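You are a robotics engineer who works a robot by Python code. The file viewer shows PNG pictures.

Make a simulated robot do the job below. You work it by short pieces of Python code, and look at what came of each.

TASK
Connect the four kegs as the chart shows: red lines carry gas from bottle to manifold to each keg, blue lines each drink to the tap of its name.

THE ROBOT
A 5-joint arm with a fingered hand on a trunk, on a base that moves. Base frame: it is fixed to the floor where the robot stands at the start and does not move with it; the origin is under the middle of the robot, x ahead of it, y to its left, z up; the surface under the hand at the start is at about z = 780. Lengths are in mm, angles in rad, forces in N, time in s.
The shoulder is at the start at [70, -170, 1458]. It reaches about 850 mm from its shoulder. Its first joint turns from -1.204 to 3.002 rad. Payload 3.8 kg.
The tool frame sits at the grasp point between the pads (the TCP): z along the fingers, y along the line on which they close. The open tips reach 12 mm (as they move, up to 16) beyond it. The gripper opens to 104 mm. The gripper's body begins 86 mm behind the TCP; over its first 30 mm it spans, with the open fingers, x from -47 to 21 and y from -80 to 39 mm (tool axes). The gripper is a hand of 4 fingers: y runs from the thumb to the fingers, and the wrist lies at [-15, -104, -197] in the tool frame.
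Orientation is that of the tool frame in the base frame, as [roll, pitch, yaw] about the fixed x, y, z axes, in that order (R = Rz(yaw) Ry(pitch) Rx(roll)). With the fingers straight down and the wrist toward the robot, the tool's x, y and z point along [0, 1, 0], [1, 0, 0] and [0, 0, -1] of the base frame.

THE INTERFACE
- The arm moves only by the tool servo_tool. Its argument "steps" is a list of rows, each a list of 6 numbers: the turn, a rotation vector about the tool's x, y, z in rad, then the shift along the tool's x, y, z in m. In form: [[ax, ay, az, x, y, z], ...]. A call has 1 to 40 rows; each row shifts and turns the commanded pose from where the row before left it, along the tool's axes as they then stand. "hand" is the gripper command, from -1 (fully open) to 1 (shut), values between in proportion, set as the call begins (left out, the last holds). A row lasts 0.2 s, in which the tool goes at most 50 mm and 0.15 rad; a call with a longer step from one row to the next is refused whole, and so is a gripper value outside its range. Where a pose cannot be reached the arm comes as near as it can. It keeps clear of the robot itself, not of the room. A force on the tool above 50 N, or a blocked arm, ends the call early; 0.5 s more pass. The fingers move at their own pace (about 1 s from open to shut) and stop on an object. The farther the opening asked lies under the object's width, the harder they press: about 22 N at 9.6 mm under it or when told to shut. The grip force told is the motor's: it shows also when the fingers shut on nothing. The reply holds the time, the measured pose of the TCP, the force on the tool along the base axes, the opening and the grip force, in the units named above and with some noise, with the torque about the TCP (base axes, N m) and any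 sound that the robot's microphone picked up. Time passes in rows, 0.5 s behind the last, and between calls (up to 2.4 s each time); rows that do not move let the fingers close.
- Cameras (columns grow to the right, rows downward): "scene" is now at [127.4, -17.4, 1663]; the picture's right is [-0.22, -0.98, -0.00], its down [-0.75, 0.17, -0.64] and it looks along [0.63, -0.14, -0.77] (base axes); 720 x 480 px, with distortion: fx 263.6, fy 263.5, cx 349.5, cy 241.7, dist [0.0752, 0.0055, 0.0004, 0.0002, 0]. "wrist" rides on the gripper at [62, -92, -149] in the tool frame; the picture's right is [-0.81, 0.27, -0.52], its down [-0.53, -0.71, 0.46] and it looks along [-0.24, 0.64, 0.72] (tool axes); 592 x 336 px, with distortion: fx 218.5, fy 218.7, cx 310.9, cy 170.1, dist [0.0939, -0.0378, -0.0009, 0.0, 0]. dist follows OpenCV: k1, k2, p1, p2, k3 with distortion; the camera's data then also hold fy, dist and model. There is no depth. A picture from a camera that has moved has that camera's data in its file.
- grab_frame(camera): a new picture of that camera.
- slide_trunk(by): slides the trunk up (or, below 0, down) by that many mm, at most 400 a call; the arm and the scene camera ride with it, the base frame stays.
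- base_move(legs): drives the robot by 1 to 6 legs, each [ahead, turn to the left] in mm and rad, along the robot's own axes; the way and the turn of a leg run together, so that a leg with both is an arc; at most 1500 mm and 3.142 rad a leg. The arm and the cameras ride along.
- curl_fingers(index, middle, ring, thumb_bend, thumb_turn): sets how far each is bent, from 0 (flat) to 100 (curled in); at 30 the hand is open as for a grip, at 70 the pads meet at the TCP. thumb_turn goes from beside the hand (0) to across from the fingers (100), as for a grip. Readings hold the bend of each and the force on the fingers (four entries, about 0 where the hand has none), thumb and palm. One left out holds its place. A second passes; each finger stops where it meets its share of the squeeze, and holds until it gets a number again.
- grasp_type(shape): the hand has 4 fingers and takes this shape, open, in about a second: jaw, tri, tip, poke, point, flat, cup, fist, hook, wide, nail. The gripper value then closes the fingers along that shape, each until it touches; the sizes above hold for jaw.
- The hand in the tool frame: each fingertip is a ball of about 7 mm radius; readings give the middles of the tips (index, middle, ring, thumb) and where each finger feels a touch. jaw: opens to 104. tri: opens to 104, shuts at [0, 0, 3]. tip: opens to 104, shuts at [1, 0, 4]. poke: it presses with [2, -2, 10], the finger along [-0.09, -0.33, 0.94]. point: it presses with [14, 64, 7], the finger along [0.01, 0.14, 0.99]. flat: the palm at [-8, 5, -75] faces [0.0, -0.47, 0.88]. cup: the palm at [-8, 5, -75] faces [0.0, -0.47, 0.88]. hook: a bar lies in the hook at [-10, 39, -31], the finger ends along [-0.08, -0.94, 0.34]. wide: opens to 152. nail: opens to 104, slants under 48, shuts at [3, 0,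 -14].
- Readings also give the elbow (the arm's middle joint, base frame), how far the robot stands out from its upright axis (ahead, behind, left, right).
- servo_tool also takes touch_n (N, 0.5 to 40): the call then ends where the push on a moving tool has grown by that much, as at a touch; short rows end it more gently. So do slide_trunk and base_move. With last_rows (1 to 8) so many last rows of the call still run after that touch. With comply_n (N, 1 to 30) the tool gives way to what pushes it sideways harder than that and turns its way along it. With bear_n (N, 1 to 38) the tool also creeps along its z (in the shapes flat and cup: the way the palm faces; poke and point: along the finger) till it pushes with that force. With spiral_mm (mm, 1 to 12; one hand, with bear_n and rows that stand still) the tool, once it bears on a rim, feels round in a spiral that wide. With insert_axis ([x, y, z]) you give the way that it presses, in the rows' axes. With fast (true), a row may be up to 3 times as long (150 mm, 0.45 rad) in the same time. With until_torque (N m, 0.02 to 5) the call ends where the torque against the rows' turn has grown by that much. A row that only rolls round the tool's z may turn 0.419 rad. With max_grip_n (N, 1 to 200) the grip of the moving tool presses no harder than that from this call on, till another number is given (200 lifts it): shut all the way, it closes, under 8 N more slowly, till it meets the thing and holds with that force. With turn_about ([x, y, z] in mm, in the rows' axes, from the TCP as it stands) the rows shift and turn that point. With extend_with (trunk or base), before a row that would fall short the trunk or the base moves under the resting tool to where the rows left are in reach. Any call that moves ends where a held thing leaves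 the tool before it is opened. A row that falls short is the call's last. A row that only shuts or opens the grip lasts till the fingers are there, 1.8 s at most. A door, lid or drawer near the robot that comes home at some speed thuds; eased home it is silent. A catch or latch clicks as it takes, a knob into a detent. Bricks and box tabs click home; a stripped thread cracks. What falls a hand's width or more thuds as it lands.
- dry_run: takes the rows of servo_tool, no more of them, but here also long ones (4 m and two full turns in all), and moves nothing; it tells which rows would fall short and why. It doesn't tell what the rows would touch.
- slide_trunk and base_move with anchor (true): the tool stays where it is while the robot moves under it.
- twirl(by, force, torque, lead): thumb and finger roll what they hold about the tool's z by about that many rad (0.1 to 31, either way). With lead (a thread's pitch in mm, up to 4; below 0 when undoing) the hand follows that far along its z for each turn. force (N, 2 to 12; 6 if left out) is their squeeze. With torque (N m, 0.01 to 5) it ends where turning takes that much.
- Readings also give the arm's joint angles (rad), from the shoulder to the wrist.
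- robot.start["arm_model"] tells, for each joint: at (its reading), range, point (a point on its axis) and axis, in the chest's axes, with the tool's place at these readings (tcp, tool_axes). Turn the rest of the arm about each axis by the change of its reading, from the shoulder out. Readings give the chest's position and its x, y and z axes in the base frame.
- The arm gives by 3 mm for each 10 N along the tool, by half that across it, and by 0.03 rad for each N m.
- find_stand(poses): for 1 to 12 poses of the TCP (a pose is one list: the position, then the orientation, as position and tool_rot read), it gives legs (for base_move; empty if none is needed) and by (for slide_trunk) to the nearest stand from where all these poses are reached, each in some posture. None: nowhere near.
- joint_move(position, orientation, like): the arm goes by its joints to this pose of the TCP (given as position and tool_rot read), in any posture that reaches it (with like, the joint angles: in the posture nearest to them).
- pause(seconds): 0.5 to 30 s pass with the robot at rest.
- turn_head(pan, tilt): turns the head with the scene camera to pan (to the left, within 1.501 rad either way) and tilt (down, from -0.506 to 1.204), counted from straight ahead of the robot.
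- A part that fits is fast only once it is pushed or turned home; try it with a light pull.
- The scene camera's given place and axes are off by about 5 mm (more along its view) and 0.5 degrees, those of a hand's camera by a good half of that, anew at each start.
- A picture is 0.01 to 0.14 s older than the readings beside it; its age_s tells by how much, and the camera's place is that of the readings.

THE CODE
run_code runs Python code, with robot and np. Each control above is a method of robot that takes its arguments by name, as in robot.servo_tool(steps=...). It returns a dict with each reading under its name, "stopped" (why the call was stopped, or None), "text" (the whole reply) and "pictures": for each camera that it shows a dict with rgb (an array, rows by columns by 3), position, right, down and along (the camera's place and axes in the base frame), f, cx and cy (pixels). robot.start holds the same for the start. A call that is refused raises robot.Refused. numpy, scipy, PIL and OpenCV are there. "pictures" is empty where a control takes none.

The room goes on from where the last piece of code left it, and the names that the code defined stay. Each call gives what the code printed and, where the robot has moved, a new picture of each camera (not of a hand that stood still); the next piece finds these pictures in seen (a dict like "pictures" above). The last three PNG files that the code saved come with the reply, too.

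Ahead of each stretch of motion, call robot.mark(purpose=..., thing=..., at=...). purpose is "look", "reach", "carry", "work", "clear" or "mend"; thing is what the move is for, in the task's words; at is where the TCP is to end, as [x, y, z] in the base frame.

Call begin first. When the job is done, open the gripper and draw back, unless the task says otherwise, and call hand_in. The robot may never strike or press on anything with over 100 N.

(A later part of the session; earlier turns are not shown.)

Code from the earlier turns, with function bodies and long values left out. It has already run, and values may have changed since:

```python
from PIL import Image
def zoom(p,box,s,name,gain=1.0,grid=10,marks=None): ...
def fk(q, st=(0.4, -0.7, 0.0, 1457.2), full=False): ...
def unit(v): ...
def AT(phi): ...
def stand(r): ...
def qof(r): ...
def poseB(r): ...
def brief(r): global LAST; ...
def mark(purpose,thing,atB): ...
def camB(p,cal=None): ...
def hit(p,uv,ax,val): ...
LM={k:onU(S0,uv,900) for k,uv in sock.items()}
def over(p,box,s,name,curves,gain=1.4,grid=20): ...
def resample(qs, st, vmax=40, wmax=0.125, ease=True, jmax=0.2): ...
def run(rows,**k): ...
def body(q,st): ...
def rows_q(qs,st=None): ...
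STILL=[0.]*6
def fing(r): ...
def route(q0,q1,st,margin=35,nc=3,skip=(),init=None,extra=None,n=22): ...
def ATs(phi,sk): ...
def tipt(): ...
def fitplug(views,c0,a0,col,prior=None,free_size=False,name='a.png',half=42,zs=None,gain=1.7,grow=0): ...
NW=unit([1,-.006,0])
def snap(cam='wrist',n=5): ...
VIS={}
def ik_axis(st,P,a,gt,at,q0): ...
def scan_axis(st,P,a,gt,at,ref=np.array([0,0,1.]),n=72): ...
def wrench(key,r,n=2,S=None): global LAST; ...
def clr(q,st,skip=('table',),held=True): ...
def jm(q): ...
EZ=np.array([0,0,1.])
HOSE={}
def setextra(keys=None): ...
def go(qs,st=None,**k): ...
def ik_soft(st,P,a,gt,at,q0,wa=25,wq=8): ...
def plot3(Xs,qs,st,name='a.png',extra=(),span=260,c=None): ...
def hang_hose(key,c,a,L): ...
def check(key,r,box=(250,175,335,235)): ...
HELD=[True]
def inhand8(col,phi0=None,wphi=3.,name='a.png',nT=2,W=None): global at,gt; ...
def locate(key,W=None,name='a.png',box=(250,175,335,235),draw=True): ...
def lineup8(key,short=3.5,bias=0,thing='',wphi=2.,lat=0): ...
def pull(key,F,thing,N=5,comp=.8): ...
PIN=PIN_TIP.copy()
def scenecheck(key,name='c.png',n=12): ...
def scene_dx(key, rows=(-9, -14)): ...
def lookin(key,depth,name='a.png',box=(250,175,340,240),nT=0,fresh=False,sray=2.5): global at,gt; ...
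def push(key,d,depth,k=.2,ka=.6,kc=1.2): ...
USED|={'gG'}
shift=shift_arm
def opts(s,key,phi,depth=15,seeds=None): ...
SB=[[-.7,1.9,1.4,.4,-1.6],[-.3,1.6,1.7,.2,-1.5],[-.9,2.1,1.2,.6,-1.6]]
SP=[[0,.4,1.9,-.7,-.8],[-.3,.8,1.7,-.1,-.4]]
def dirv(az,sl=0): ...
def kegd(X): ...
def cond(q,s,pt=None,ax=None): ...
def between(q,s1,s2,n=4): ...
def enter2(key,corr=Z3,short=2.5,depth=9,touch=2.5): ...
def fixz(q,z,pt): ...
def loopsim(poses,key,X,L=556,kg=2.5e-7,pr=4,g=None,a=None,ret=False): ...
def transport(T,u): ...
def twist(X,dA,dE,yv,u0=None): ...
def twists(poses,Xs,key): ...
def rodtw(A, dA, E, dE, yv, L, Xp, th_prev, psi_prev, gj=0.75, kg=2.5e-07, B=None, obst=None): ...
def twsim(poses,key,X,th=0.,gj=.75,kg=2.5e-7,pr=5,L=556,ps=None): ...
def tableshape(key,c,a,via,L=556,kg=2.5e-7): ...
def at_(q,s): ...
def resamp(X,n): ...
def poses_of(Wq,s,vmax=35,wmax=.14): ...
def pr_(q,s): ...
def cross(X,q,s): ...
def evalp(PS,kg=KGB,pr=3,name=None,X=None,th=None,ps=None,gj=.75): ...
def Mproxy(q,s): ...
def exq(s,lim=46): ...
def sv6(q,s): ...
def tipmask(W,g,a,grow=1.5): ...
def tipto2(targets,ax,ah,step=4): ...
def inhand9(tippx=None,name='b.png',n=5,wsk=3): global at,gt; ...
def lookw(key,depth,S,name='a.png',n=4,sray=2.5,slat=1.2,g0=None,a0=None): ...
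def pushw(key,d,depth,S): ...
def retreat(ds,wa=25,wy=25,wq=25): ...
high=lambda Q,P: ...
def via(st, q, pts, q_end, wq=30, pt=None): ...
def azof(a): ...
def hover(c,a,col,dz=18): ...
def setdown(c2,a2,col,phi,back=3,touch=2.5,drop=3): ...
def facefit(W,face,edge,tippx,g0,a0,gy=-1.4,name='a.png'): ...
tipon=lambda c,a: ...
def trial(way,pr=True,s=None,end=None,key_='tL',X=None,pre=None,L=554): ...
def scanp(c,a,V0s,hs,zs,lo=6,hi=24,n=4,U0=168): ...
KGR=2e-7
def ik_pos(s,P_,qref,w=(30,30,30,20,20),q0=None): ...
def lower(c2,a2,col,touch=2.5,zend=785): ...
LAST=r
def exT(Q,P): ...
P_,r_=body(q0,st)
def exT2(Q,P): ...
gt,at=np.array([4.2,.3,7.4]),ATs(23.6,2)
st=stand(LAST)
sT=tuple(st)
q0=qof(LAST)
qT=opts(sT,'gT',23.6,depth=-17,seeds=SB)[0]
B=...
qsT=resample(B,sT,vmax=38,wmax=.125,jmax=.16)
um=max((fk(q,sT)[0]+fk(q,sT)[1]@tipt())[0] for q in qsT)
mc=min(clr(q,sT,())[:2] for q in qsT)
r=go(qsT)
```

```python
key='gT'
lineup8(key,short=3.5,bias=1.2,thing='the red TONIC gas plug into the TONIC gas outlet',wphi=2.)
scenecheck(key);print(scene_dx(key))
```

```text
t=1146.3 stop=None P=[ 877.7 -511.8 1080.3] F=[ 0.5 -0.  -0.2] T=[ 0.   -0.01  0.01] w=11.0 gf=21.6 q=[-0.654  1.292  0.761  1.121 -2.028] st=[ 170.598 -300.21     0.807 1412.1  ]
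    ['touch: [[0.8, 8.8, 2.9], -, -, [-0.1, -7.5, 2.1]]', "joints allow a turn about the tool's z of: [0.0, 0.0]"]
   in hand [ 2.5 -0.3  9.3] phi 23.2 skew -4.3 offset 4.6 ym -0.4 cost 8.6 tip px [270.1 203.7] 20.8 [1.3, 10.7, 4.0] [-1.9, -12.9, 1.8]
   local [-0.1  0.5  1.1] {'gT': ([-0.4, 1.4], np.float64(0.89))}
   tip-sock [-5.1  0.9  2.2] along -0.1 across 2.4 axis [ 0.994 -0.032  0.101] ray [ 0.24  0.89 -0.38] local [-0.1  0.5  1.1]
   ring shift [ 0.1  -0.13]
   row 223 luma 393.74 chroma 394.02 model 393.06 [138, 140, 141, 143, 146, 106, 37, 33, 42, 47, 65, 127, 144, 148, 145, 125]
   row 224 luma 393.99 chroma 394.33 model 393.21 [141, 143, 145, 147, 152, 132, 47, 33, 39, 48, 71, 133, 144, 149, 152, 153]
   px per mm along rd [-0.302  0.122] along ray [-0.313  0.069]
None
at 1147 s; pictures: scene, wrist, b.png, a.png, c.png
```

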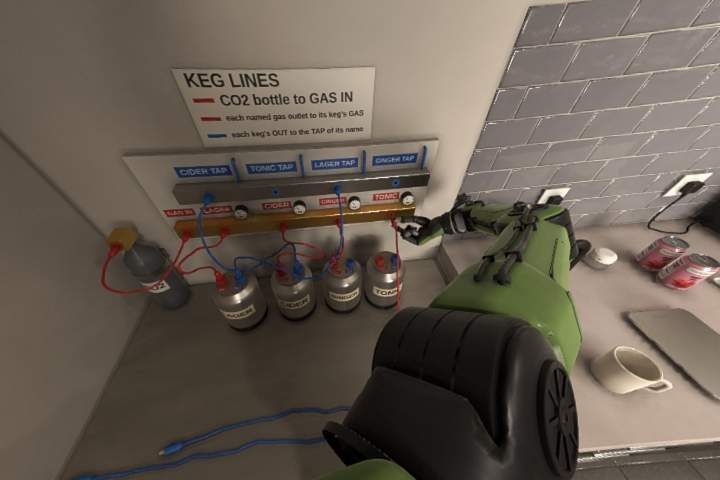

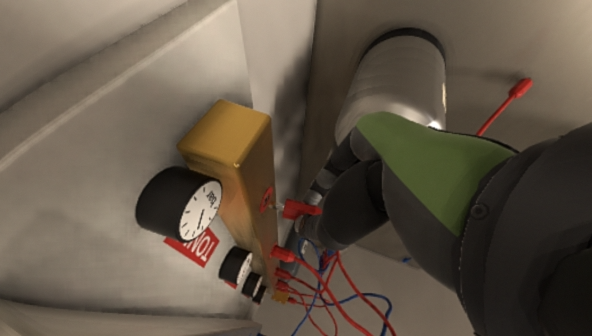

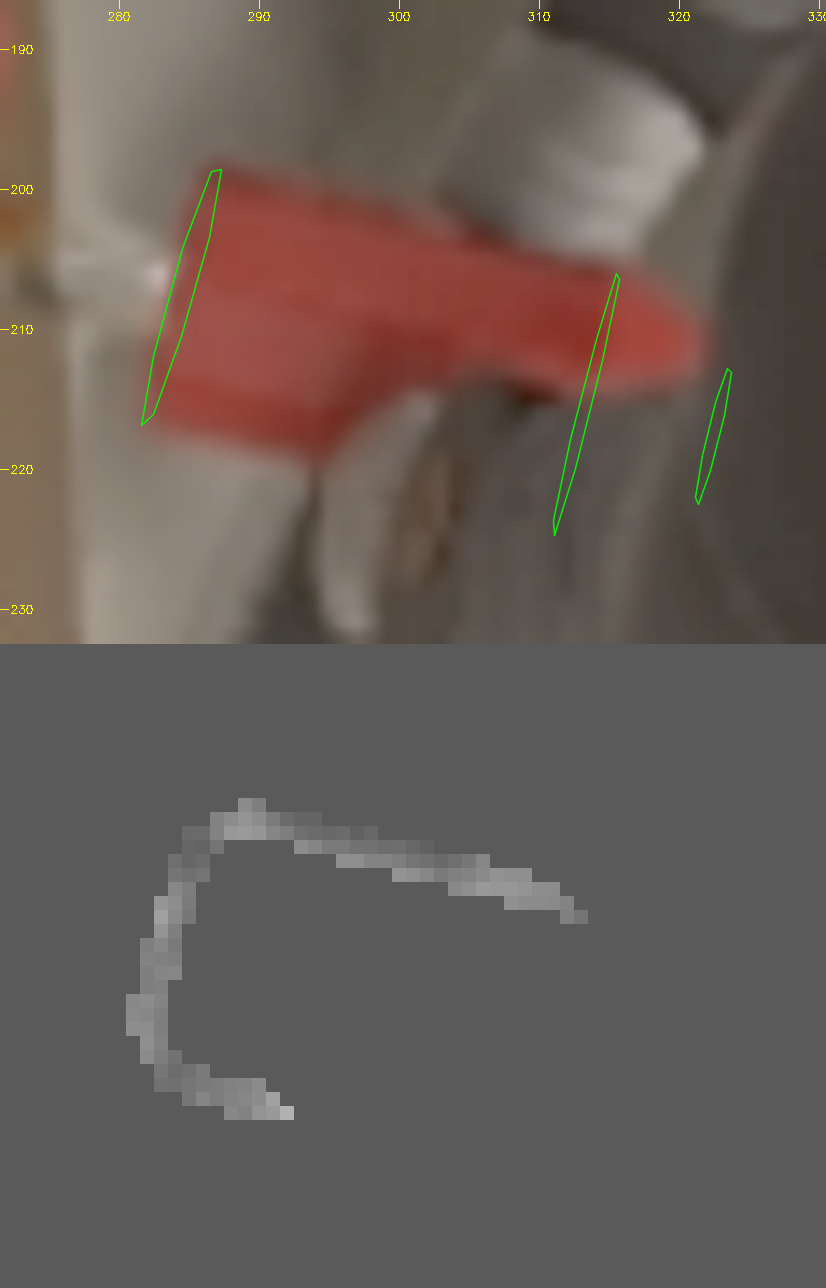

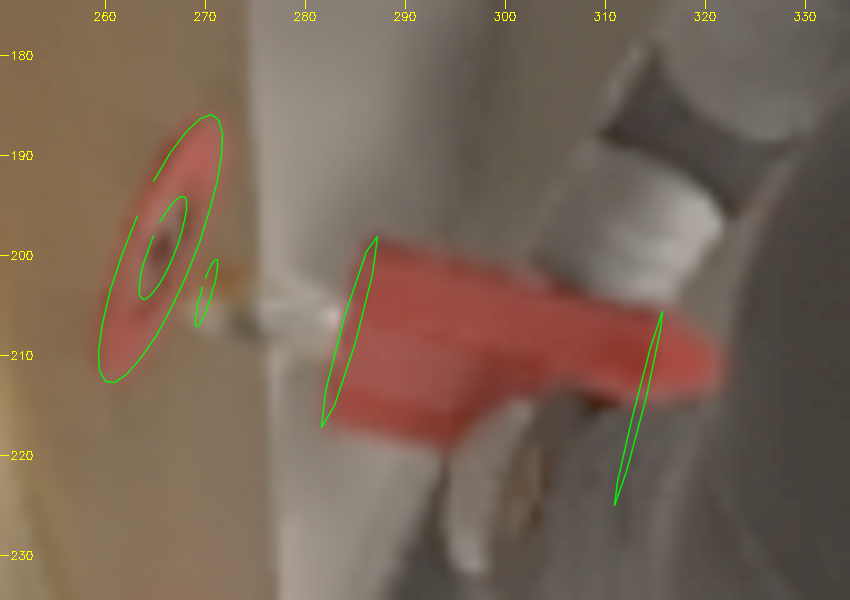

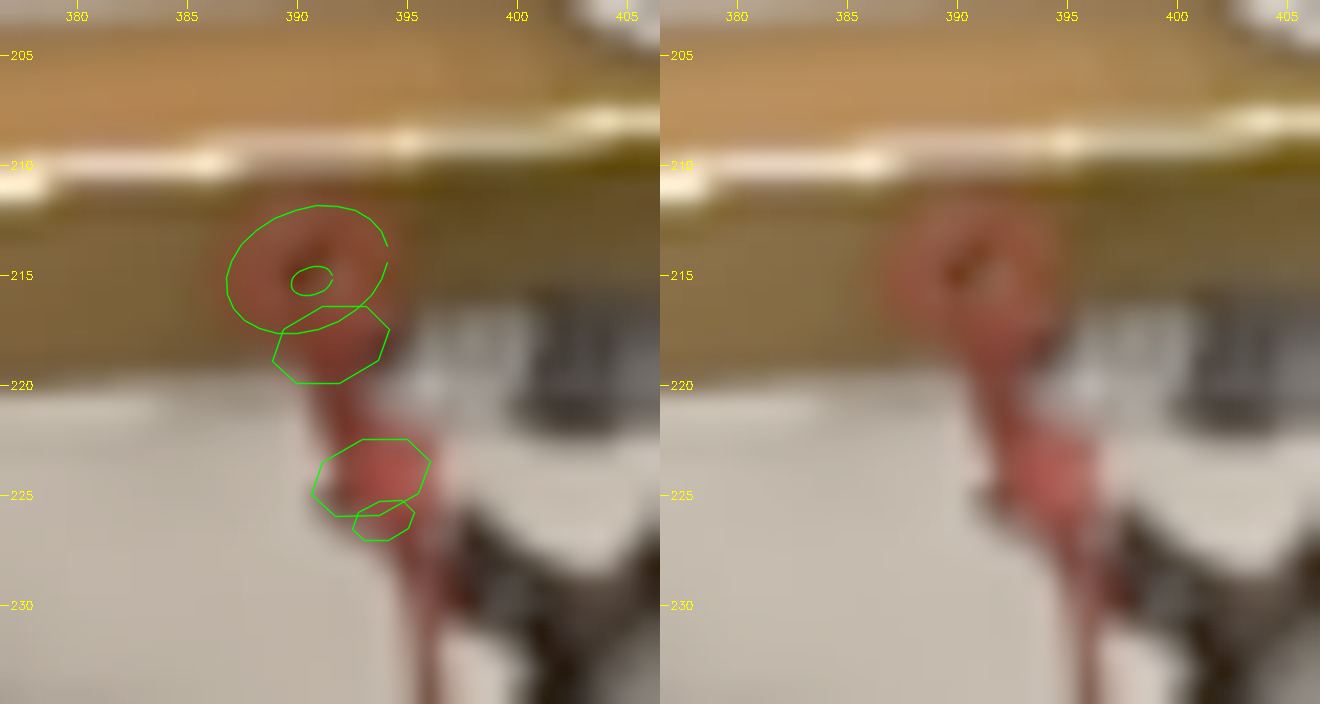

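```python
W=VIS['W'];P,R=W['pose'];rt=R.T@unit(P+R@gt-camB(W)[0]);gt=gt-rt*2.5;print(gt.round(1))
locate(key,draw=False)
r=enter2(key,short=3.)
F,M=check(key,r)
Image.fromarray(zoom(VIS['Wc'],(255,185,315,228),18,None,2.0,5)).save('b.png')
```

```text
[ 3.3 -1.5  7.3]
   local [-0.1  0.5  1.1] {'gT': ([-0.4, 1.4], np.float64(0.89))}
   tip-sock [-5.3 -1.4  3.2] along -2.6 across 2.4 axis [ 0.994 -0.032  0.101] ray [ 0.24  0.89 -0.38] local [-0.1  0.5  1.1]
t=1149.2 stop=stopped in row 9: the force on the tool changed by as much as was asked; the commanded pose now lies on the row's line, as far along as the tool got P=[ 886.6 -511.2 1083.5] F=[-0.2  1.   0. ] T=[ 0.   -0.01  0.01] w=11.0 gf=21.7 q=[-0.803  1.426  0.812  1.058 -1.922] st=[ 170.586 -300.111    0.807 1412.1  ]
    ['touch: [[0.2, 8.1, 2.5], -, -, [0.2, -8.3, 3.0]]', "joints allow a turn about the tool's z of: [0.0, 0.0]", "stopped in row 9: the force on the tool changed by as much as was asked; the commanded pose now lies on the row's line, as far along as the tool got"]
   depth 3.4
   F [-0.3  0.1 -0. ] M [  3. -21.   4.] [] tip-sock [ 2.5 -0.3 -0.7] 20.7
at 1150 s; pictures: scene, wrist, a.png, b.png
```

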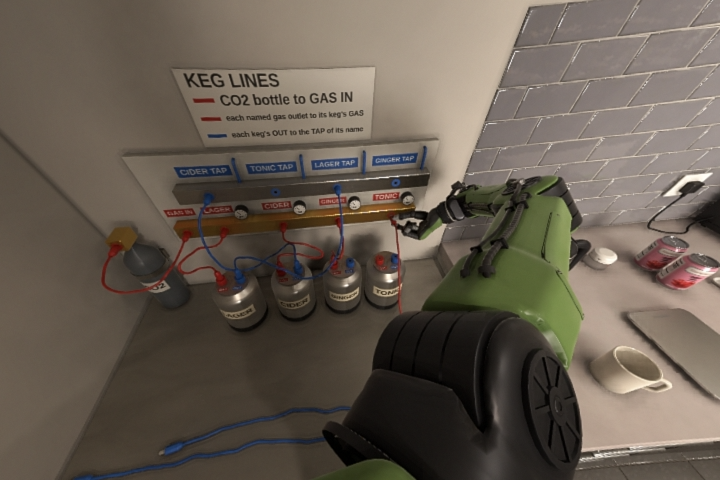

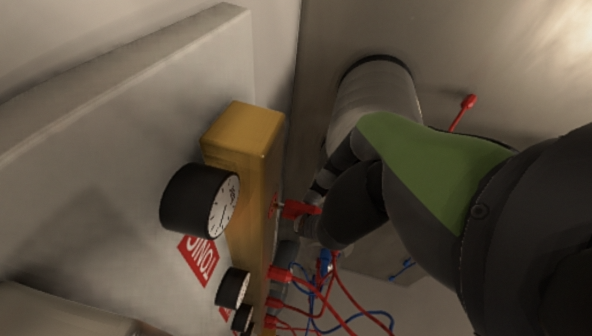

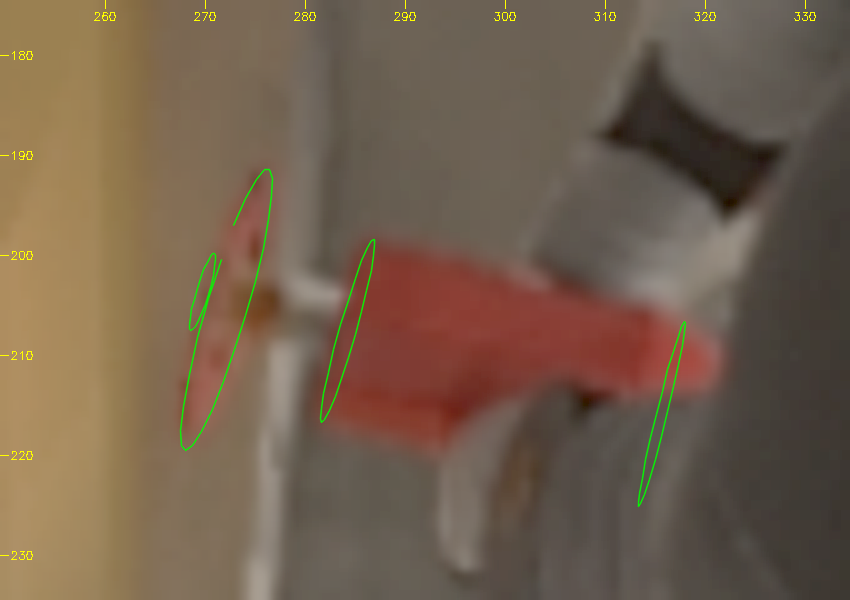

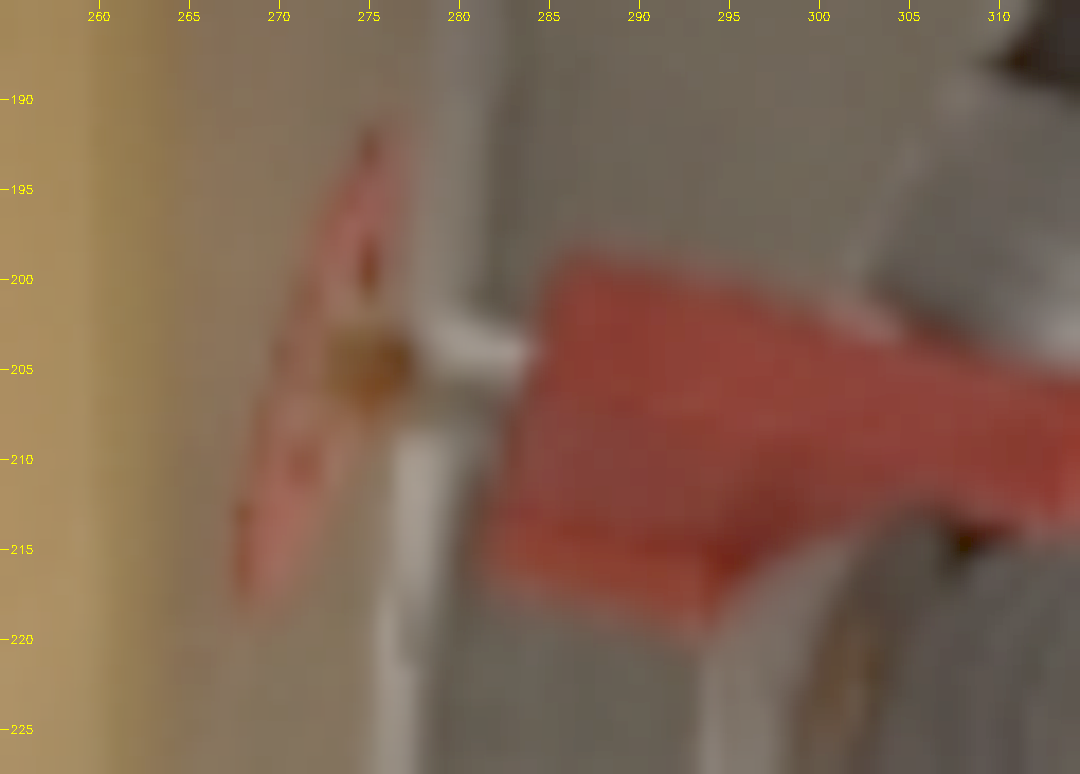

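```python
r=shift(NW*4.5+VIS['lat']*.3,3);F,M,h=wrench(key,r,1,S=VIS['S']);print(F.round(1),M.round(),h);fing(LAST);lookin(key,4.5)
```

```text
[-3.8 -0.1 -0.9] [ 16. -34.  12.] []
   tips [[1.3, 10.7, 4.0], [-7.9, -2.3, -58.4], [-25.5, -3.5, -66.2], [-0.2, -12.7, 2.3]] forces [20.9, 0.0, 0.0, 0.1, 20.3, 0.1] bend [67.0, 100.0, 100.0, 65.0, 100.0]
   in hand [ 2.7 -0.   9.4] phi 21.5 skew -5.9 tip-sock [ 6.9  2.3 -1.9] lean [ 0.   0.7 -0.6] along 0.9 across -0.2 cost 16.2
at 1152 s; pictures: scene, wrist, a.png
```

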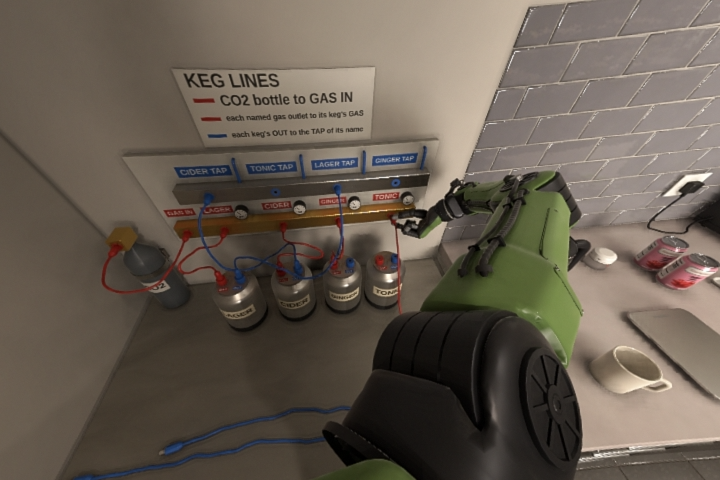

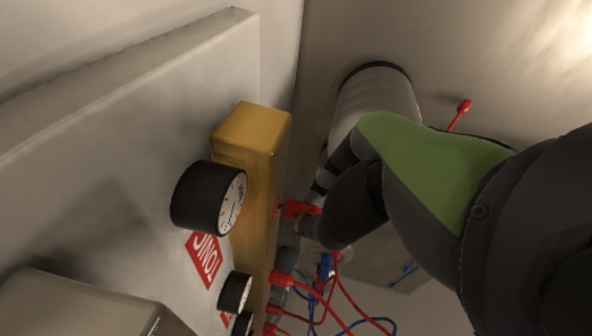

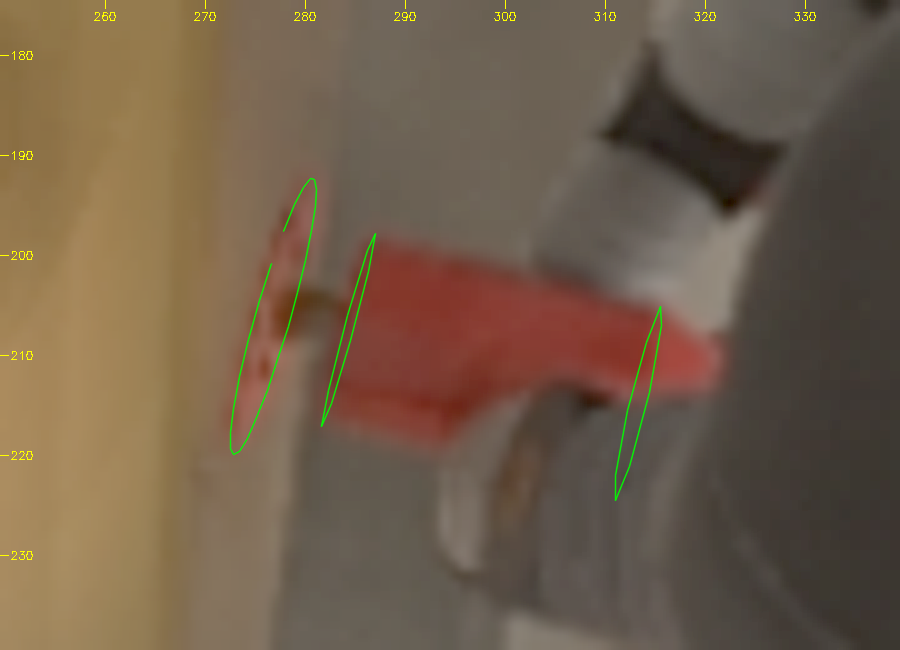

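```python
VIS['e']*=.5
F,M,sn=push(key,7,8,k=.12)
if not sn:
    VIS['e']*=.6;F,M,sn=push(key,4.5,9,k=.12,ka=.3,kc=.6)
if sn: W=snap(n=3);over(W,(250,175,335,235),10,'a.png',[],1.9,10)
```

```text
cmd [ 7.  -0.1  1.1] F [-11.8   0.6  -2.4] M [ -2.   4. -54.] [] [1.3, 10.7, 4.0] [-0.9, -11.8, 2.3] 21.4 None
   in hand [1.3 0.1 8.9] phi 25.7 skew -2.6 tip-sock [ 9.2  3.1 -1.2] lean [-0.  -0.8  0.7] along -1.1 across 0.1 cost 5.8
  cmd [4.5 0.2 0.4] F [-11.1   0.1  -2.2] M [  4. -43.   5.] ['heard: snap'] [0.2, 12.2, 4.3] [-0.2, -11.8, 1.6] 21.9 None
at 1156 s; pictures: scene, wrist, a.png
```

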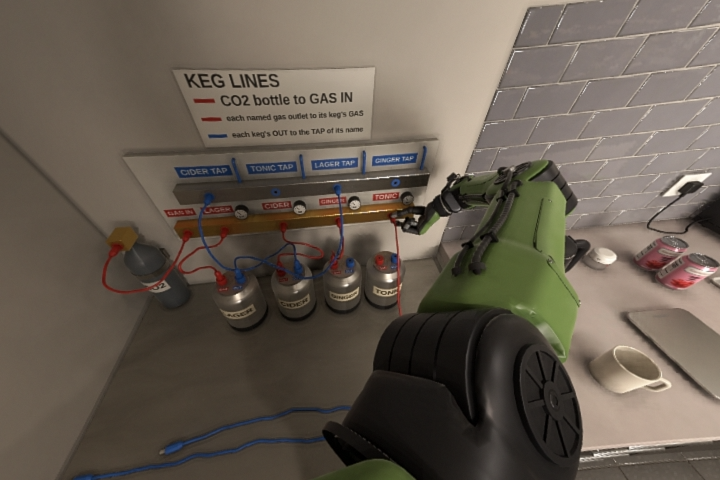

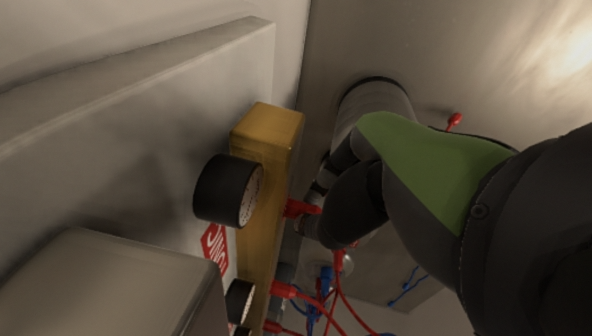

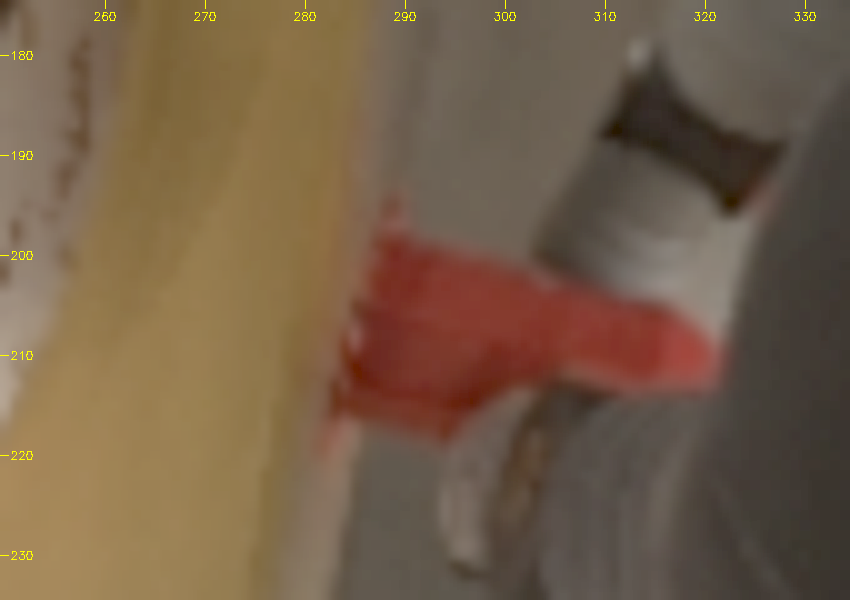

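```python
Wsnap=W
ok=pull(key,F,'the red plug in the TONIC gas outlet',N=4.5,comp=.68);print(ok,qof(LAST))
W=snap(n=4);Image.fromarray(zoom(W,(400,70,500,150),9,None,1.5,10)).save('b.png')
```

```text
pull [5.2 0.4 3.2] moved [-3.   0.3  0.5] [] 19.3
True [-0.826  1.459  0.824  1.016 -1.916]
at 1157 s; pictures: scene, wrist, a.png, b.png
```

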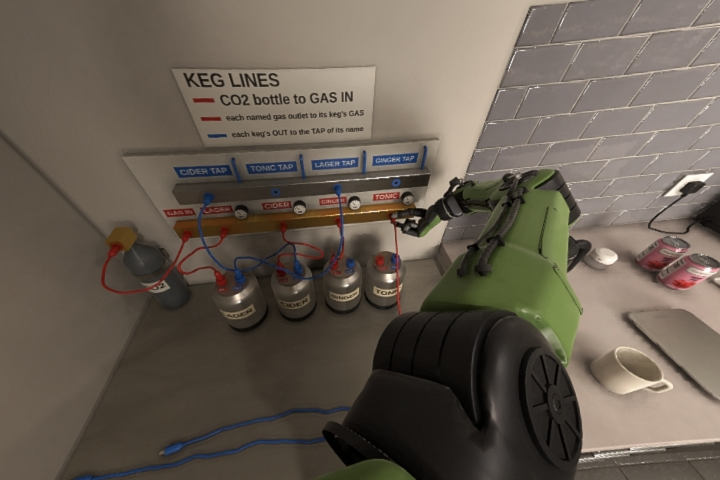

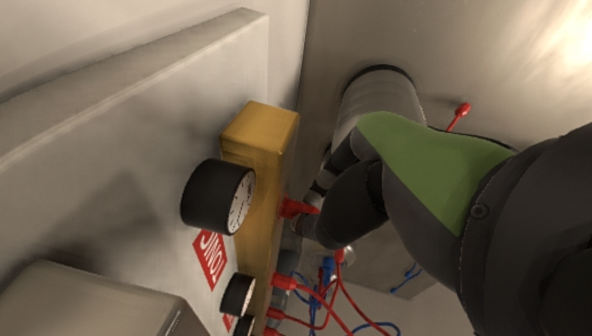

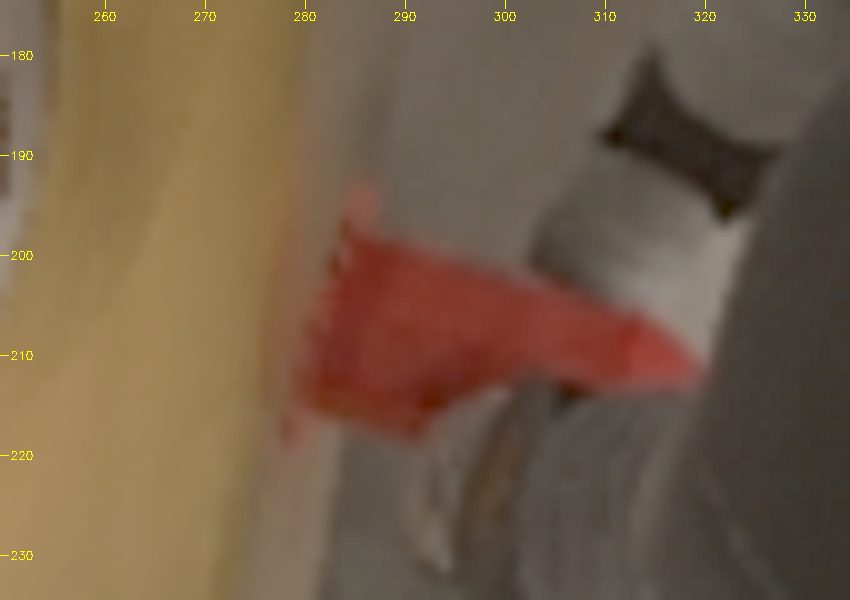

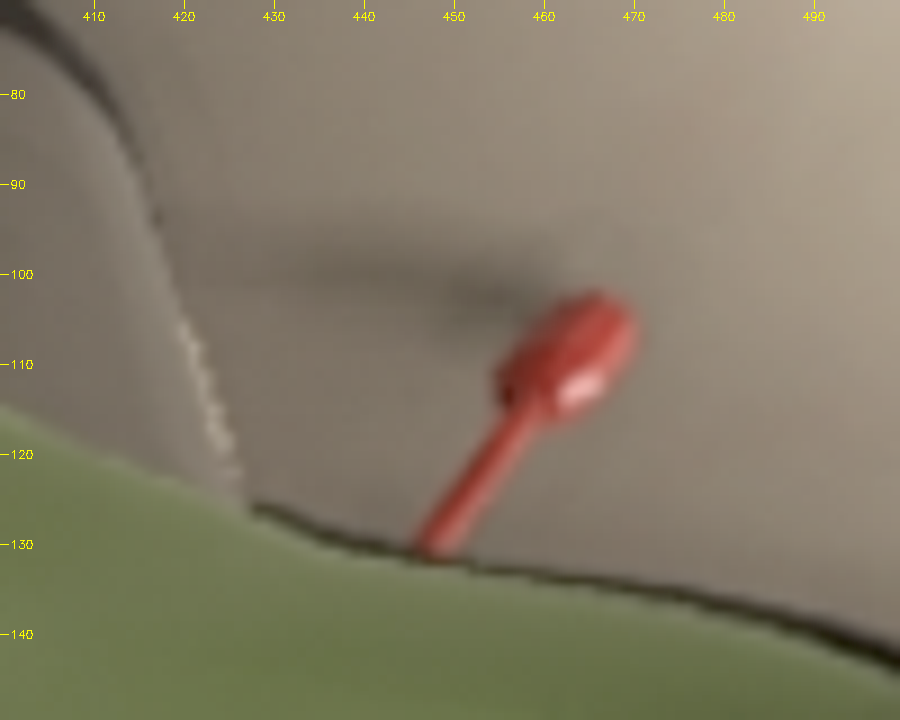

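```python
USED.add('gT');Wa=W
p,R=poseB(LAST)
qs=retreat([-R[:,2]*12-NW*2,-R[:,2]*28-NW*10],wa=25,wy=25,wq=30)
print([clr(q,stand(LAST))[:2] for q in qs])
mark('clear','red TONIC gas line at the TONIC gas outlet',fk(qs[-1],stand(LAST))[0])
r=run([STILL]*2+rows_q(qs),hand=.35);HELD[0]=False
W=snap(n=4);c0=hit(Wa,np.array([463,109.]),2,805);print(c0)
tipon=lambda c,a:[(c[2]+27*a[2]-782)*1.5]
for vs,nm in (([Wa],None),([W],None),([Wa,W],'a.png')):
    cc,aa=fitplug(vs,c0,dirv(190,62),'r',tipon,half=36,name=nm,grow=-1);print(cc.round(1),azof(aa),round(np.degrees(np.arcsin(-aa[2])),1),round(fitplug.cost,1))
```

```text
[(24, 'gasbar'), (30, 'gasbar'), (44, 'gauges')]
t=1160.3 stop=None P=[ 873.  -535.5 1085.3] F=[1.1 0.7 0.3] T=[ 0.03 -0.01 -0.01] w=35.0 gf=0.1 q=[-0.846  1.429  0.735  1.159 -1.957] st=[ 170.303 -301.054    0.807 1412.3  ]
    ["joints allow a turn about the tool's z of: [0.0, 0.0]"]
[ 688.62  -512.076  805.   ]
[ 688.4 -508.1  804.9] -149.6 58.0 6.9
[ 689.8 -509.4  806. ] 180.0 62.9 1.9
[ 689.2 -509.7  805.7] -173.3 61.3 8.7
at 1160 s; pictures: scene, wrist, a.png
```

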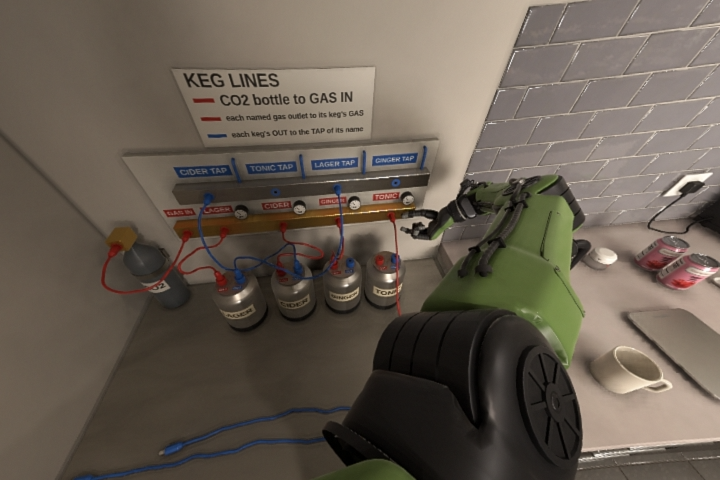

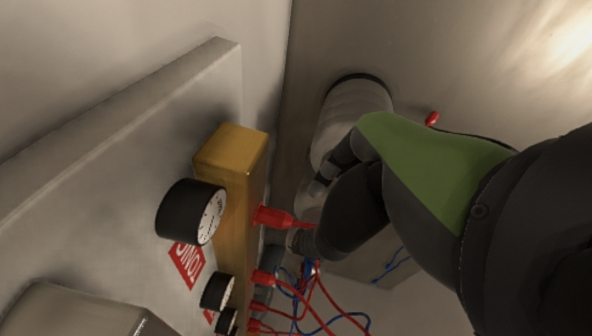

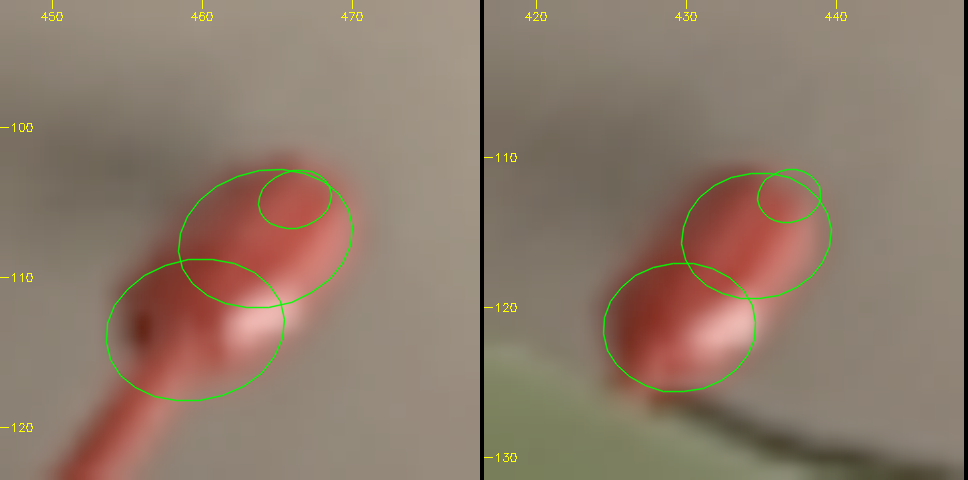

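```python
cT,aT=np.array([689.4,-509.6,805.8]),dirv(183,63);st=stand(LAST)
HOSE['R4']=hang_hose('gT',cT,aT,342);print(HOSE['R4'].round()[::3]);setextra(['R5','R2','R1','R3','B4','B3'])
for h in (st[2],.65,.5,.35):
    for z in (1412,1350,1290):
        s=(st[0],st[1],h,z);print('h',round(h,2),z)
        for ph in (18,30):
            for q in scan_axis(s,cT,aT,PIN+AT(ph)*2.5,AT(ph),ref=EZ,n=48):
                if jm(q)>.05 and clr(q,s,())[0]>-5: print('   pick',ph,q.round(2),round(jm(q),2),clr(q,s,())[:2],round(cond(q,s,PIN,AT(ph))),fk(q,s)[1][:,1].round(2))
            for q in opts(s,'kTg',ph,seeds=SP[:2]): print('   post',ph,q.round(2),round(jm(q),2),clr(q,s)[:2],round(cond(q,s,PIN,AT(ph))),fk(q,s)[1][:,1].round(2))
```

```text
[[ 909. -507. 1083.]
 [ 860. -507. 1080.]
 [ 797. -505. 1044.]
 [ 757. -504.  983.]
 [ 734. -506.  913.]
 [ 709. -508.  845.]]
h 0.81 1412
   pick 18 [-0.68  0.75  1.06  0.63 -0.33] 0.45 (37, 'table') 49 [-0.08  1.    0.01]
   post 18 [-0.56  1.1   0.9   1.23 -0.48] 0.55 (13, 'kegT') 90 [-0.6  0.8 -0. ]
   pick 30 [-0.76  0.83  1.33  0.17 -0.04] 0.37 (38, 'table') 29 [ 0.14  0.98 -0.1 ]
h 0.81 1350
   pick 18 [-0.79  0.9   1.06  0.93 -0.26] 0.34 (36, 'table') 66 [-0.31  0.94  0.13]
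   pick 30 [-0.89  1.02  1.23  0.69 -0.02] 0.24 (42, 'table') 58 [-0.21  0.97  0.08]
   post 30 [-1.1   1.86  2.05 -1.44  1.41] 0.04 (29, 'kegT') 33 [0.81 0.59 0.  ]
h 0.81 1290
   pick 18 [-0.84  1.03  1.    1.24 -0.24] 0.29 (2, 'counter') 87 [-0.5   0.83  0.23]
   post 18 [-1.    1.84  2.14 -1.67  1.19] 0.13 (19, 'kegG') 36 [0.82 0.58 0.  ]
   pick 30 [-0.94  1.15  1.11  1.1  -0.05] 0.19 (26, 'counter') 91 [-0.46  0.86  0.21]
   pick 30 [-0.79  1.04  2.   -1.21  0.51] 0.34 (22, 'table') 6 [ 0.73  0.56 -0.39]
   pick 30 [-0.66  0.94  1.97 -1.36  0.41] 0.47 (20, 'table') 7 [ 0.79  0.46 -0.41]
   post 30 [-0.4   1.27  2.1  -1.69  0.61] 0.3 (25, 'x3') 21 [0.93 0.37 0.  ]
h 0.65 1412
   pick 18 [-0.59  0.69  1.37  0.1  -0.41] 0.54 (32, 'table') 42 [ 0.18  0.98 -0.12]
   post 18 [-0.51  1.07  1.25  0.78 -0.46] 0.63 (13, 'kegT') 79 [-0.39  0.92  0.  ]
   pick 30 [-0.51  0.65  1.54 -0.5  -0.21] 0.62 (30, 'table') 37 [ 0.5   0.82 -0.27]
   post 30 [-0.6   1.21  1.37  0.61 -0.23] 0.53 (19, 'kegT') 70 [-0.35  0.94  0.  ]
h 0.65 1350
   pick 18 [-0.76  0.92  1.42  0.4  -0.25] 0.37 (37, 'table') 46 [-0.07  1.    0.01]
   post 18 [-0.55  1.26  1.19  1.05 -0.38] 0.58 (13, 'kegT') 105 [-0.6  0.8 -0. ]
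   pick 30 [-0.63  0.82  1.79 -0.68 -0.01] 0.5 (30, 'table') 14 [ 0.51  0.81 -0.28]
h 0.65 1290
   pick 18 [-0.83  1.11  1.31  0.85 -0.19] 0.3 (27, 'counter') 78 [-0.36  0.92  0.16]
   pick 30 [-0.91  1.25  1.41  0.7   0.04] 0.22 (41, 'table') 68 [-0.29  0.95  0.12]
   pick 30 [-0.77  1.08  2.   -0.84  0.28] 0.37 (29, 'table') 14 [ 0.54  0.79 -0.3 ]
   pick 30 [-0.58  0.88  2.   -1.14  0.11] 0.5 (24, 'table') 15 [ 0.68  0.64 -0.36]
h 0.5 1412
   pick 18 [-0.41  0.52  1.47 -0.26 -0.63] 0.72 (28, 'table') 56 [ 0.38  0.9  -0.22]
   post 18 [-0.35  0.85  1.61  0.11 -0.56] 0.78 (21, 'kegT') 49 [ 0.05  1.   -0.  ]
   pick 30 [-0.31  0.49  1.53 -0.65 -0.48] 0.82 (28, 'table') 63 [ 0.56  0.77 -0.31]
   post 30 [-0.29  0.8   1.79 -0.4  -0.39] 0.7 (27, 'kegT') 37 [0.35 0.94 0.  ]
h 0.5 1350
   pick 18 [-0.53  0.67  1.73 -0.4  -0.47] 0.6 (28, 'table') 39 [ 0.36  0.91 -0.21]
   post 18 [-0.45  1.15  1.61  0.38 -0.37] 0.68 (15, 'kegT') 52 [-0.22  0.97 -0.  ]
   pick 30 [-0.36  0.58  1.78 -0.89 -0.37] 0.72 (27, 'table') 54 [ 0.6   0.73 -0.33]
h 0.5 1290
   pick 18 [-0.76  1.07  1.76  0.04 -0.16] 0.37 (35, 'table') 16 [ 0.04  1.   -0.05]
   post 18 [-0.47  1.37  1.49  0.75 -0.25] 0.66 (13, 'kegT') 82 [-0.49  0.87  0.  ]
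   pick 30 [-0.35  0.65  1.97 -1.16 -0.28] 0.52 (25, 'table') 48 [ 0.66  0.66 -0.35]
   post 30 [-0.18  0.97  2.13 -0.99 -0.15] 0.36 (29, 'kegT') 14 [0.57 0.82 0.  ]
   post 30 [-0.33  1.19  2.11 -0.77  0.04] 0.38 (28, 'kegT') 13 [ 0.44  0.9  -0.  ]
h 0.35 1412
   pick 18 [-0.25  0.35  1.46 -0.4  -0.88] 0.73 (25, 'table') 73 [ 0.47  0.84 -0.26]
   post 18 [-0.11  0.46  1.7  -0.28 -0.9 ] 0.8 (24, 'kegT') 66 [ 0.38  0.92 -0.  ]
   pick 30 [-0.16  0.34  1.49 -0.7  -0.73] 0.72 (27, 'table') 82 [ 0.58  0.75 -0.32]
   post 30 [-0.03  0.44  1.77 -0.62 -0.76] 0.72 (29, 'kegT') 71 [0.53 0.85 0.  ]
h 0.35 1350
   pick 18 [-0.31  0.43  1.73 -0.62 -0.8 ] 0.77 (25, 'table') 68 [ 0.48  0.83 -0.27]
   post 18 [-0.11  0.55  1.89 -0.49 -0.81] 0.6 (24, 'kegT') 58 [0.4  0.92 0.  ]
   pick 30 [-0.2   0.39  1.73 -0.93 -0.67] 0.76 (27, 'table') 77 [ 0.61  0.72 -0.33]
   post 30 [ 0.01  0.49  1.94 -0.85 -0.7 ] 0.55 (29, 'kegT') 66 [0.57 0.82 0.  ]
h 0.35 1290
   pick 18 [-0.34  0.51  1.94 -0.83 -0.71] 0.55 (24, 'table') 58 [ 0.51  0.82 -0.28]
   post 18 [-0.05  0.61  2.05 -0.72 -0.74] 0.45 (25, 'kegT') 48 [0.45 0.9  0.  ]
   pick 30 [-0.19  0.45  1.93 -1.16 -0.62] 0.57 (26, 'table') 72 [ 0.64  0.69 -0.34]
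   post 30 [ 0.1   0.51  2.07 -1.08 -0.68] 0.43 (29, 'kegT') 65 [ 0.62  0.79 -0.  ]
at 1160 s; pictures: none, as the robot has not moved
```

```python
def simcarry(Wq,s,key_,X,L,kg,pr=2,pre=()):
    PS=list(pre)+poses_of(Wq,s,vmax=25,wmax=.1);Xs,Ms=twsim(PS,key_,X,kg=kg,pr=0,L=L)
    if pr:
        for i in list(range(0,len(PS)-1,pr))+[len(PS)-1]:
            q,s_=PS[i];p,R=fk(q,s_);print(i,q.round(2),(p+R@gt).round(),(R@at).round(2),R[:,1].round(2),Ms[i].round(),cross(Xs[i],q,s_)[:2],clr(q,s_,())[:2],round(sv6(q,s_)))
    print('My',Ms[:,0].round().astype(int).tolist());return PS,Xs,Ms
gt,at=PIN+AT(20)*3,AT(20);XR4=resamp(HOSE['R4'][2:-1],20)
for h in (st[2],.55):
    s=(st[0],st[1],h,st[3]);qP,e=ik_axis(s,cT,aT,gt,at,[-.6,.7,1.2,.3,-.4]);qg,e2=ik_axis(s,LM['kTg']+EZ*41,-EZ,gt,at,[-.45,.95,1.3,.6,-.5]);print(h,qP.round(2),qg.round(2),e,e2)
    Wq=[qP]
    for P_,f in (((680,-506,850),.1),((672,-495,920),.5),((690,-482,1000),.9),((735,-468,1042),1),((785,-458,1048),1)):
        Wq.append(ik_soft(s,np.array(P_,float),unit(aT*(1-f)-EZ*f),gt,at,Wq[-1]*.7+qg*.3,wa=50,wq=8))
    Wq.append(qg);PS,Xs,Ms=simcarry(Wq,s,'gT',XR4,342,KGR)
    plot3(Xs[::2]+[Xs[-1]],[qg],s,'a.png' if h>.7 else 'b.png',span=220,c=(760,-480,1000))
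```

```text
len 342
0.8069105094660061 [-0.7   0.76  1.1   0.57 -0.29] [-0.61  1.2   0.9   1.32 -0.44] 6.215907901589327e-13 5.229312967941311e-13
0 [-0.74  0.8   1.1   0.69 -0.29] [ 685. -509.  824.] [-0.44 -0.02 -0.9 ] [-0.14  0.99  0.04] [-10.   2.   1.] (13, 20) (57, 'table') 79
2 [-0.79  0.87  1.08  0.91 -0.32] [ 678. -504.  861.] [-0.4  -0.02 -0.92] [-0.32  0.94  0.12] [-16.   5. -12.] (10, 20) (71, 'kegT') 89
4 [-0.82  0.92  1.06  1.09 -0.42] [ 673. -498.  894.] [-0.31 -0.02 -0.95] [-0.48  0.87  0.14] [-17.   8. -24.] (7, 20) (66, 'counter') 100
6 [-0.86  0.99  1.05  1.26 -0.52] [ 673. -494.  930.] [-0.21 -0.01 -0.98] [-0.63  0.77  0.13] [-16.  11. -35.] (5, 20) (63, 'counter') 112
8 [-0.89  1.08  1.04  1.39 -0.62] [ 678. -489.  967.] [-0.11 -0.01 -0.99] [-0.76  0.65  0.08] [-14.  14. -46.] (3, 20) (75, 'counter') 124
10 [-0.9   1.19  1.02  1.5  -0.67] [ 697. -479. 1009.] [-0.04  0.   -1.  ] [-0.85  0.52  0.04] [-12.  19. -60.] (2, 20) (75, 'kegT') 136
12 [-0.84  1.28  0.97  1.56 -0.63] [ 734. -468. 1041.] [-0.  0. -1.] [-0.88  0.47  0.  ] [-13.  26. -80.] (2, 20) (77, 'kegT') 143
14 [-0.71  1.26  0.92  1.48 -0.51] [ 782. -459. 1048.] [ 0. -0. -1.] [-0.81  0.58 -0.  ] [ -20.   35. -135.] (2, 20) (62, 'kegT') 141
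16 [-0.61  1.2   0.9   1.32 -0.44] [ 820. -456. 1032.] [ 0.  0. -1.] [-0.69  0.73  0.  ] [ -26.   43. -166.] (2, 20) (43, 'kegT') 128
My [-10, -13, -16, -17, -17, -17, -16, -15, -14, -12, -12, -12, -13, -16, -20, -23, -26]
0.55 [-0.46  0.57  1.48 -0.26 -0.52] [-0.48  1.11  1.51  0.45 -0.38] 3.8860779658887946e-13 5.009487338591518e-13
0 [-0.54  0.64  1.56 -0.2  -0.46] [ 685. -508.  829.] [-0.43 -0.01 -0.9 ] [ 0.32  0.93 -0.16] [-11.  -4.   1.] (14, 20) (50, 'kegT') 97
2 [-0.66  0.78  1.61 -0.   -0.42] [ 678. -511.  860.] [-0.38 -0.05 -0.92] [ 0.15  0.98 -0.11] [-16.  -3. -10.] (12, 20) (64, 'kegT') 92
4 [-0.73  0.87  1.58  0.24 -0.43] [ 672. -508.  881.] [-0.32 -0.05 -0.95] [-0.02  1.   -0.05] [-16.  -1. -21.] (11, 20) (77, 'kegT') 89
6 [-0.77  0.95  1.54  0.47 -0.44] [ 670. -499.  908.] [-0.26 -0.03 -0.96] [-0.19  0.98  0.02] [-18.   2. -34.] (9, 20) (85, 'kegT') 93
8 [-0.78  1.03  1.5   0.67 -0.46] [ 676. -488.  942.] [-0.19 -0.01 -0.98] [-0.36  0.93  0.06] [-20.   6. -49.] (6, 20) (91, 'kegT') 103
10 [-0.78  1.11  1.46  0.87 -0.52] [ 680. -481.  976.] [-0.1   0.01 -0.99] [-0.52  0.85  0.06] [-18.   9. -60.] (4, 20) (90, 'kegT') 116
12 [-0.77  1.23  1.42  0.98 -0.53] [ 703. -480. 1011.] [-0.03 -0.01 -1.  ] [-0.63  0.78  0.01] [-19.  13. -66.] (2, 20) (85, 'kegT') 127
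14 [-0.69  1.29  1.41  0.99 -0.48] [ 737. -467. 1044.] [ 0.  0. -1.] [-0.64  0.76  0.  ] [-21.  17. -85.] (0, 20) (86, 'kegT') 129
16 [-0.59  1.25  1.44  0.8  -0.4 ] [ 780. -458. 1048.] [-0.  0. -1.] [-0.51  0.86  0.  ] [ -30.   20. -137.] (-2, 20) (70, 'kegT') 116
18 [-0.51  1.16  1.49  0.57 -0.38] [ 813. -456. 1042.] [ 0.01 -0.   -1.  ] [-0.33  0.94 -0.01] [ -35.   22. -176.] (-2, 20) (55, 'kegT') 101
19 [-0.48  1.11  1.51  0.45 -0.38] [ 820. -456. 1032.] [ 0. -0. -1.] [-0.24  0.97 -0.  ] [ -44.   15. -162.] (-2, 20) (44, 'kegT') 95
My [-11, -14, -16, -16, -16, -17, -18, -20, -20, -19, -18, -17, -19, -20, -21, -26, -30, -32, -35, -44]
at 1160 s; pictures: a.png, b.png
```

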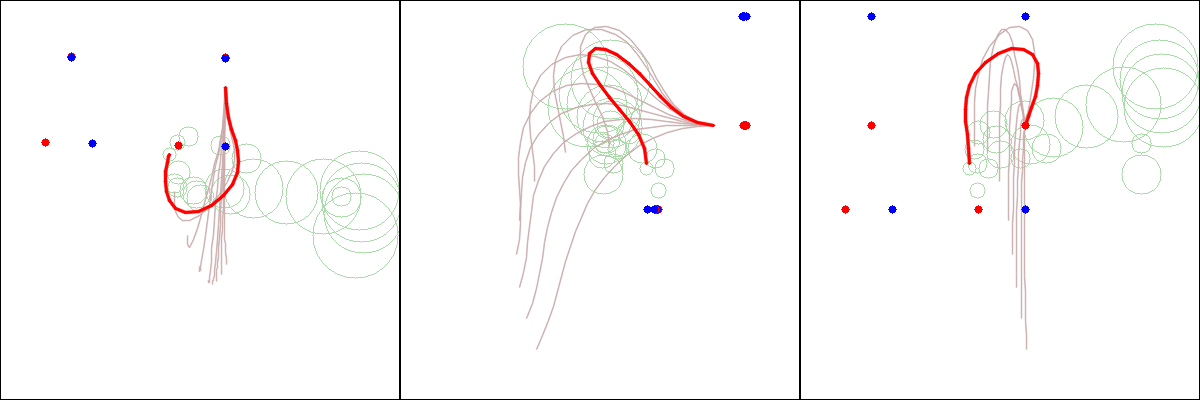

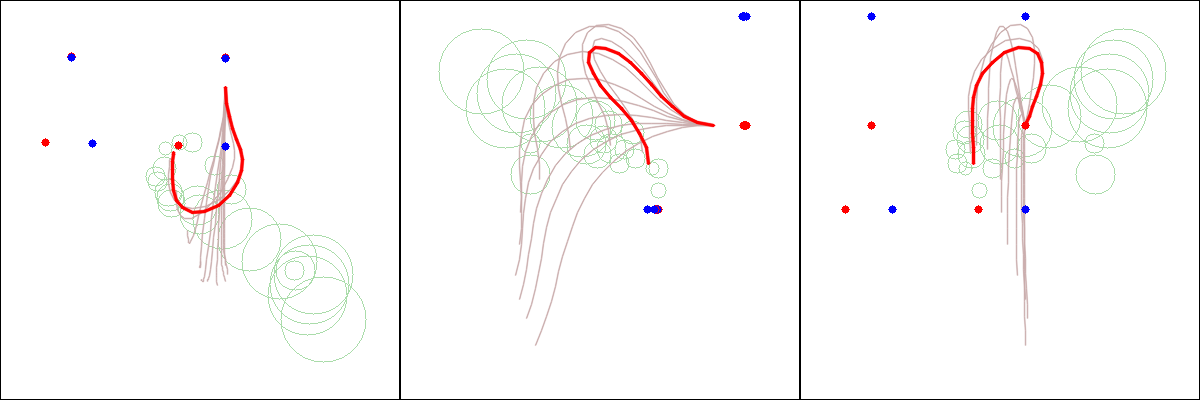

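```python
for h in (st[2],.55,.3):
    s=(st[0],st[1],h,st[3]);qP,e=ik_axis(s,cT,aT,gt,at,[-.6,.7,1.2,.3,-.4]);qg,e2=ik_axis(s,LM['kTg']+EZ*14,-EZ,gt,at,[-.45,.95,1.3,.6,-.5] if h>.4 else [-.1,.45,1.7,-.3,-.9])
    Wq=[qP]
    for P_,f in (((680,-506,850),.1),((672,-495,920),.5),((690,-482,1000),.9),((735,-468,1042),1),((785,-458,1048),1)):
        Wq.append(ik_soft(s,np.array(P_,float),unit(aT*(1-f)-EZ*f),gt,at,Wq[-1]*.7+qg*.3,wa=50,wq=8))
    Wq.append(qg)
    for kg in (2e-7,4e-7):
        PS=poses_of(Wq,s,vmax=25,wmax=.1);PS=PS+[PS[-1]]*3;Xs,Ms=twsim(PS,'gT',XR4,kg=kg,pr=0,L=342);X=Xs[-1]
        print(round(h,2),kg,fk(qP,s)[1][:,1].round(2),fk(qg,s)[1][:,1].round(2),Ms[-1].round(),'mid',X[10].round(),'Vrange',X[:,1].min().round(),X[:,1].max().round(),'Umin',X[:,0].min().round())
```

```text
0.81 2e-07 [-0.06  1.    0.  ] [-0.61  0.79 -0.  ] [ -29.   43. -139.] mid [ 746. -478. 1144.] Vrange -514.0 -439.0 Umin 741.0
0.81 4e-07 [-0.06  1.    0.  ] [-0.61  0.79 -0.  ] [ -31.   45. -142.] mid [ 741. -482. 1137.] Vrange -516.0 -439.0 Umin 736.0
0.55 2e-07 [ 0.37  0.9  -0.21] [-0.11  0.99  0.  ] [ -52.   10. -123.] mid [ 743. -488. 1143.] Vrange -517.0 -450.0 Umin 737.0
0.55 4e-07 [ 0.37  0.9  -0.21] [-0.11  0.99  0.  ] [ -54.    7. -124.] mid [ 738. -495. 1135.] Vrange -521.0 -451.0 Umin 733.0
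0.3 2e-07 [ 0.5   0.82 -0.28] [0.45 0.89 0.  ] [ -51.  -10. -120.] mid [ 744. -483. 1143.] Vrange -517.0 -441.0 Umin 739.0
0.3 4e-07 [ 0.5   0.82 -0.28] [0.45 0.89 0.  ] [ -53.  -13. -120.] mid [ 739. -488. 1135.] Vrange -520.0 -443.0 Umin 734.0
at 1160 s; pictures: none, as the robot has not moved
```

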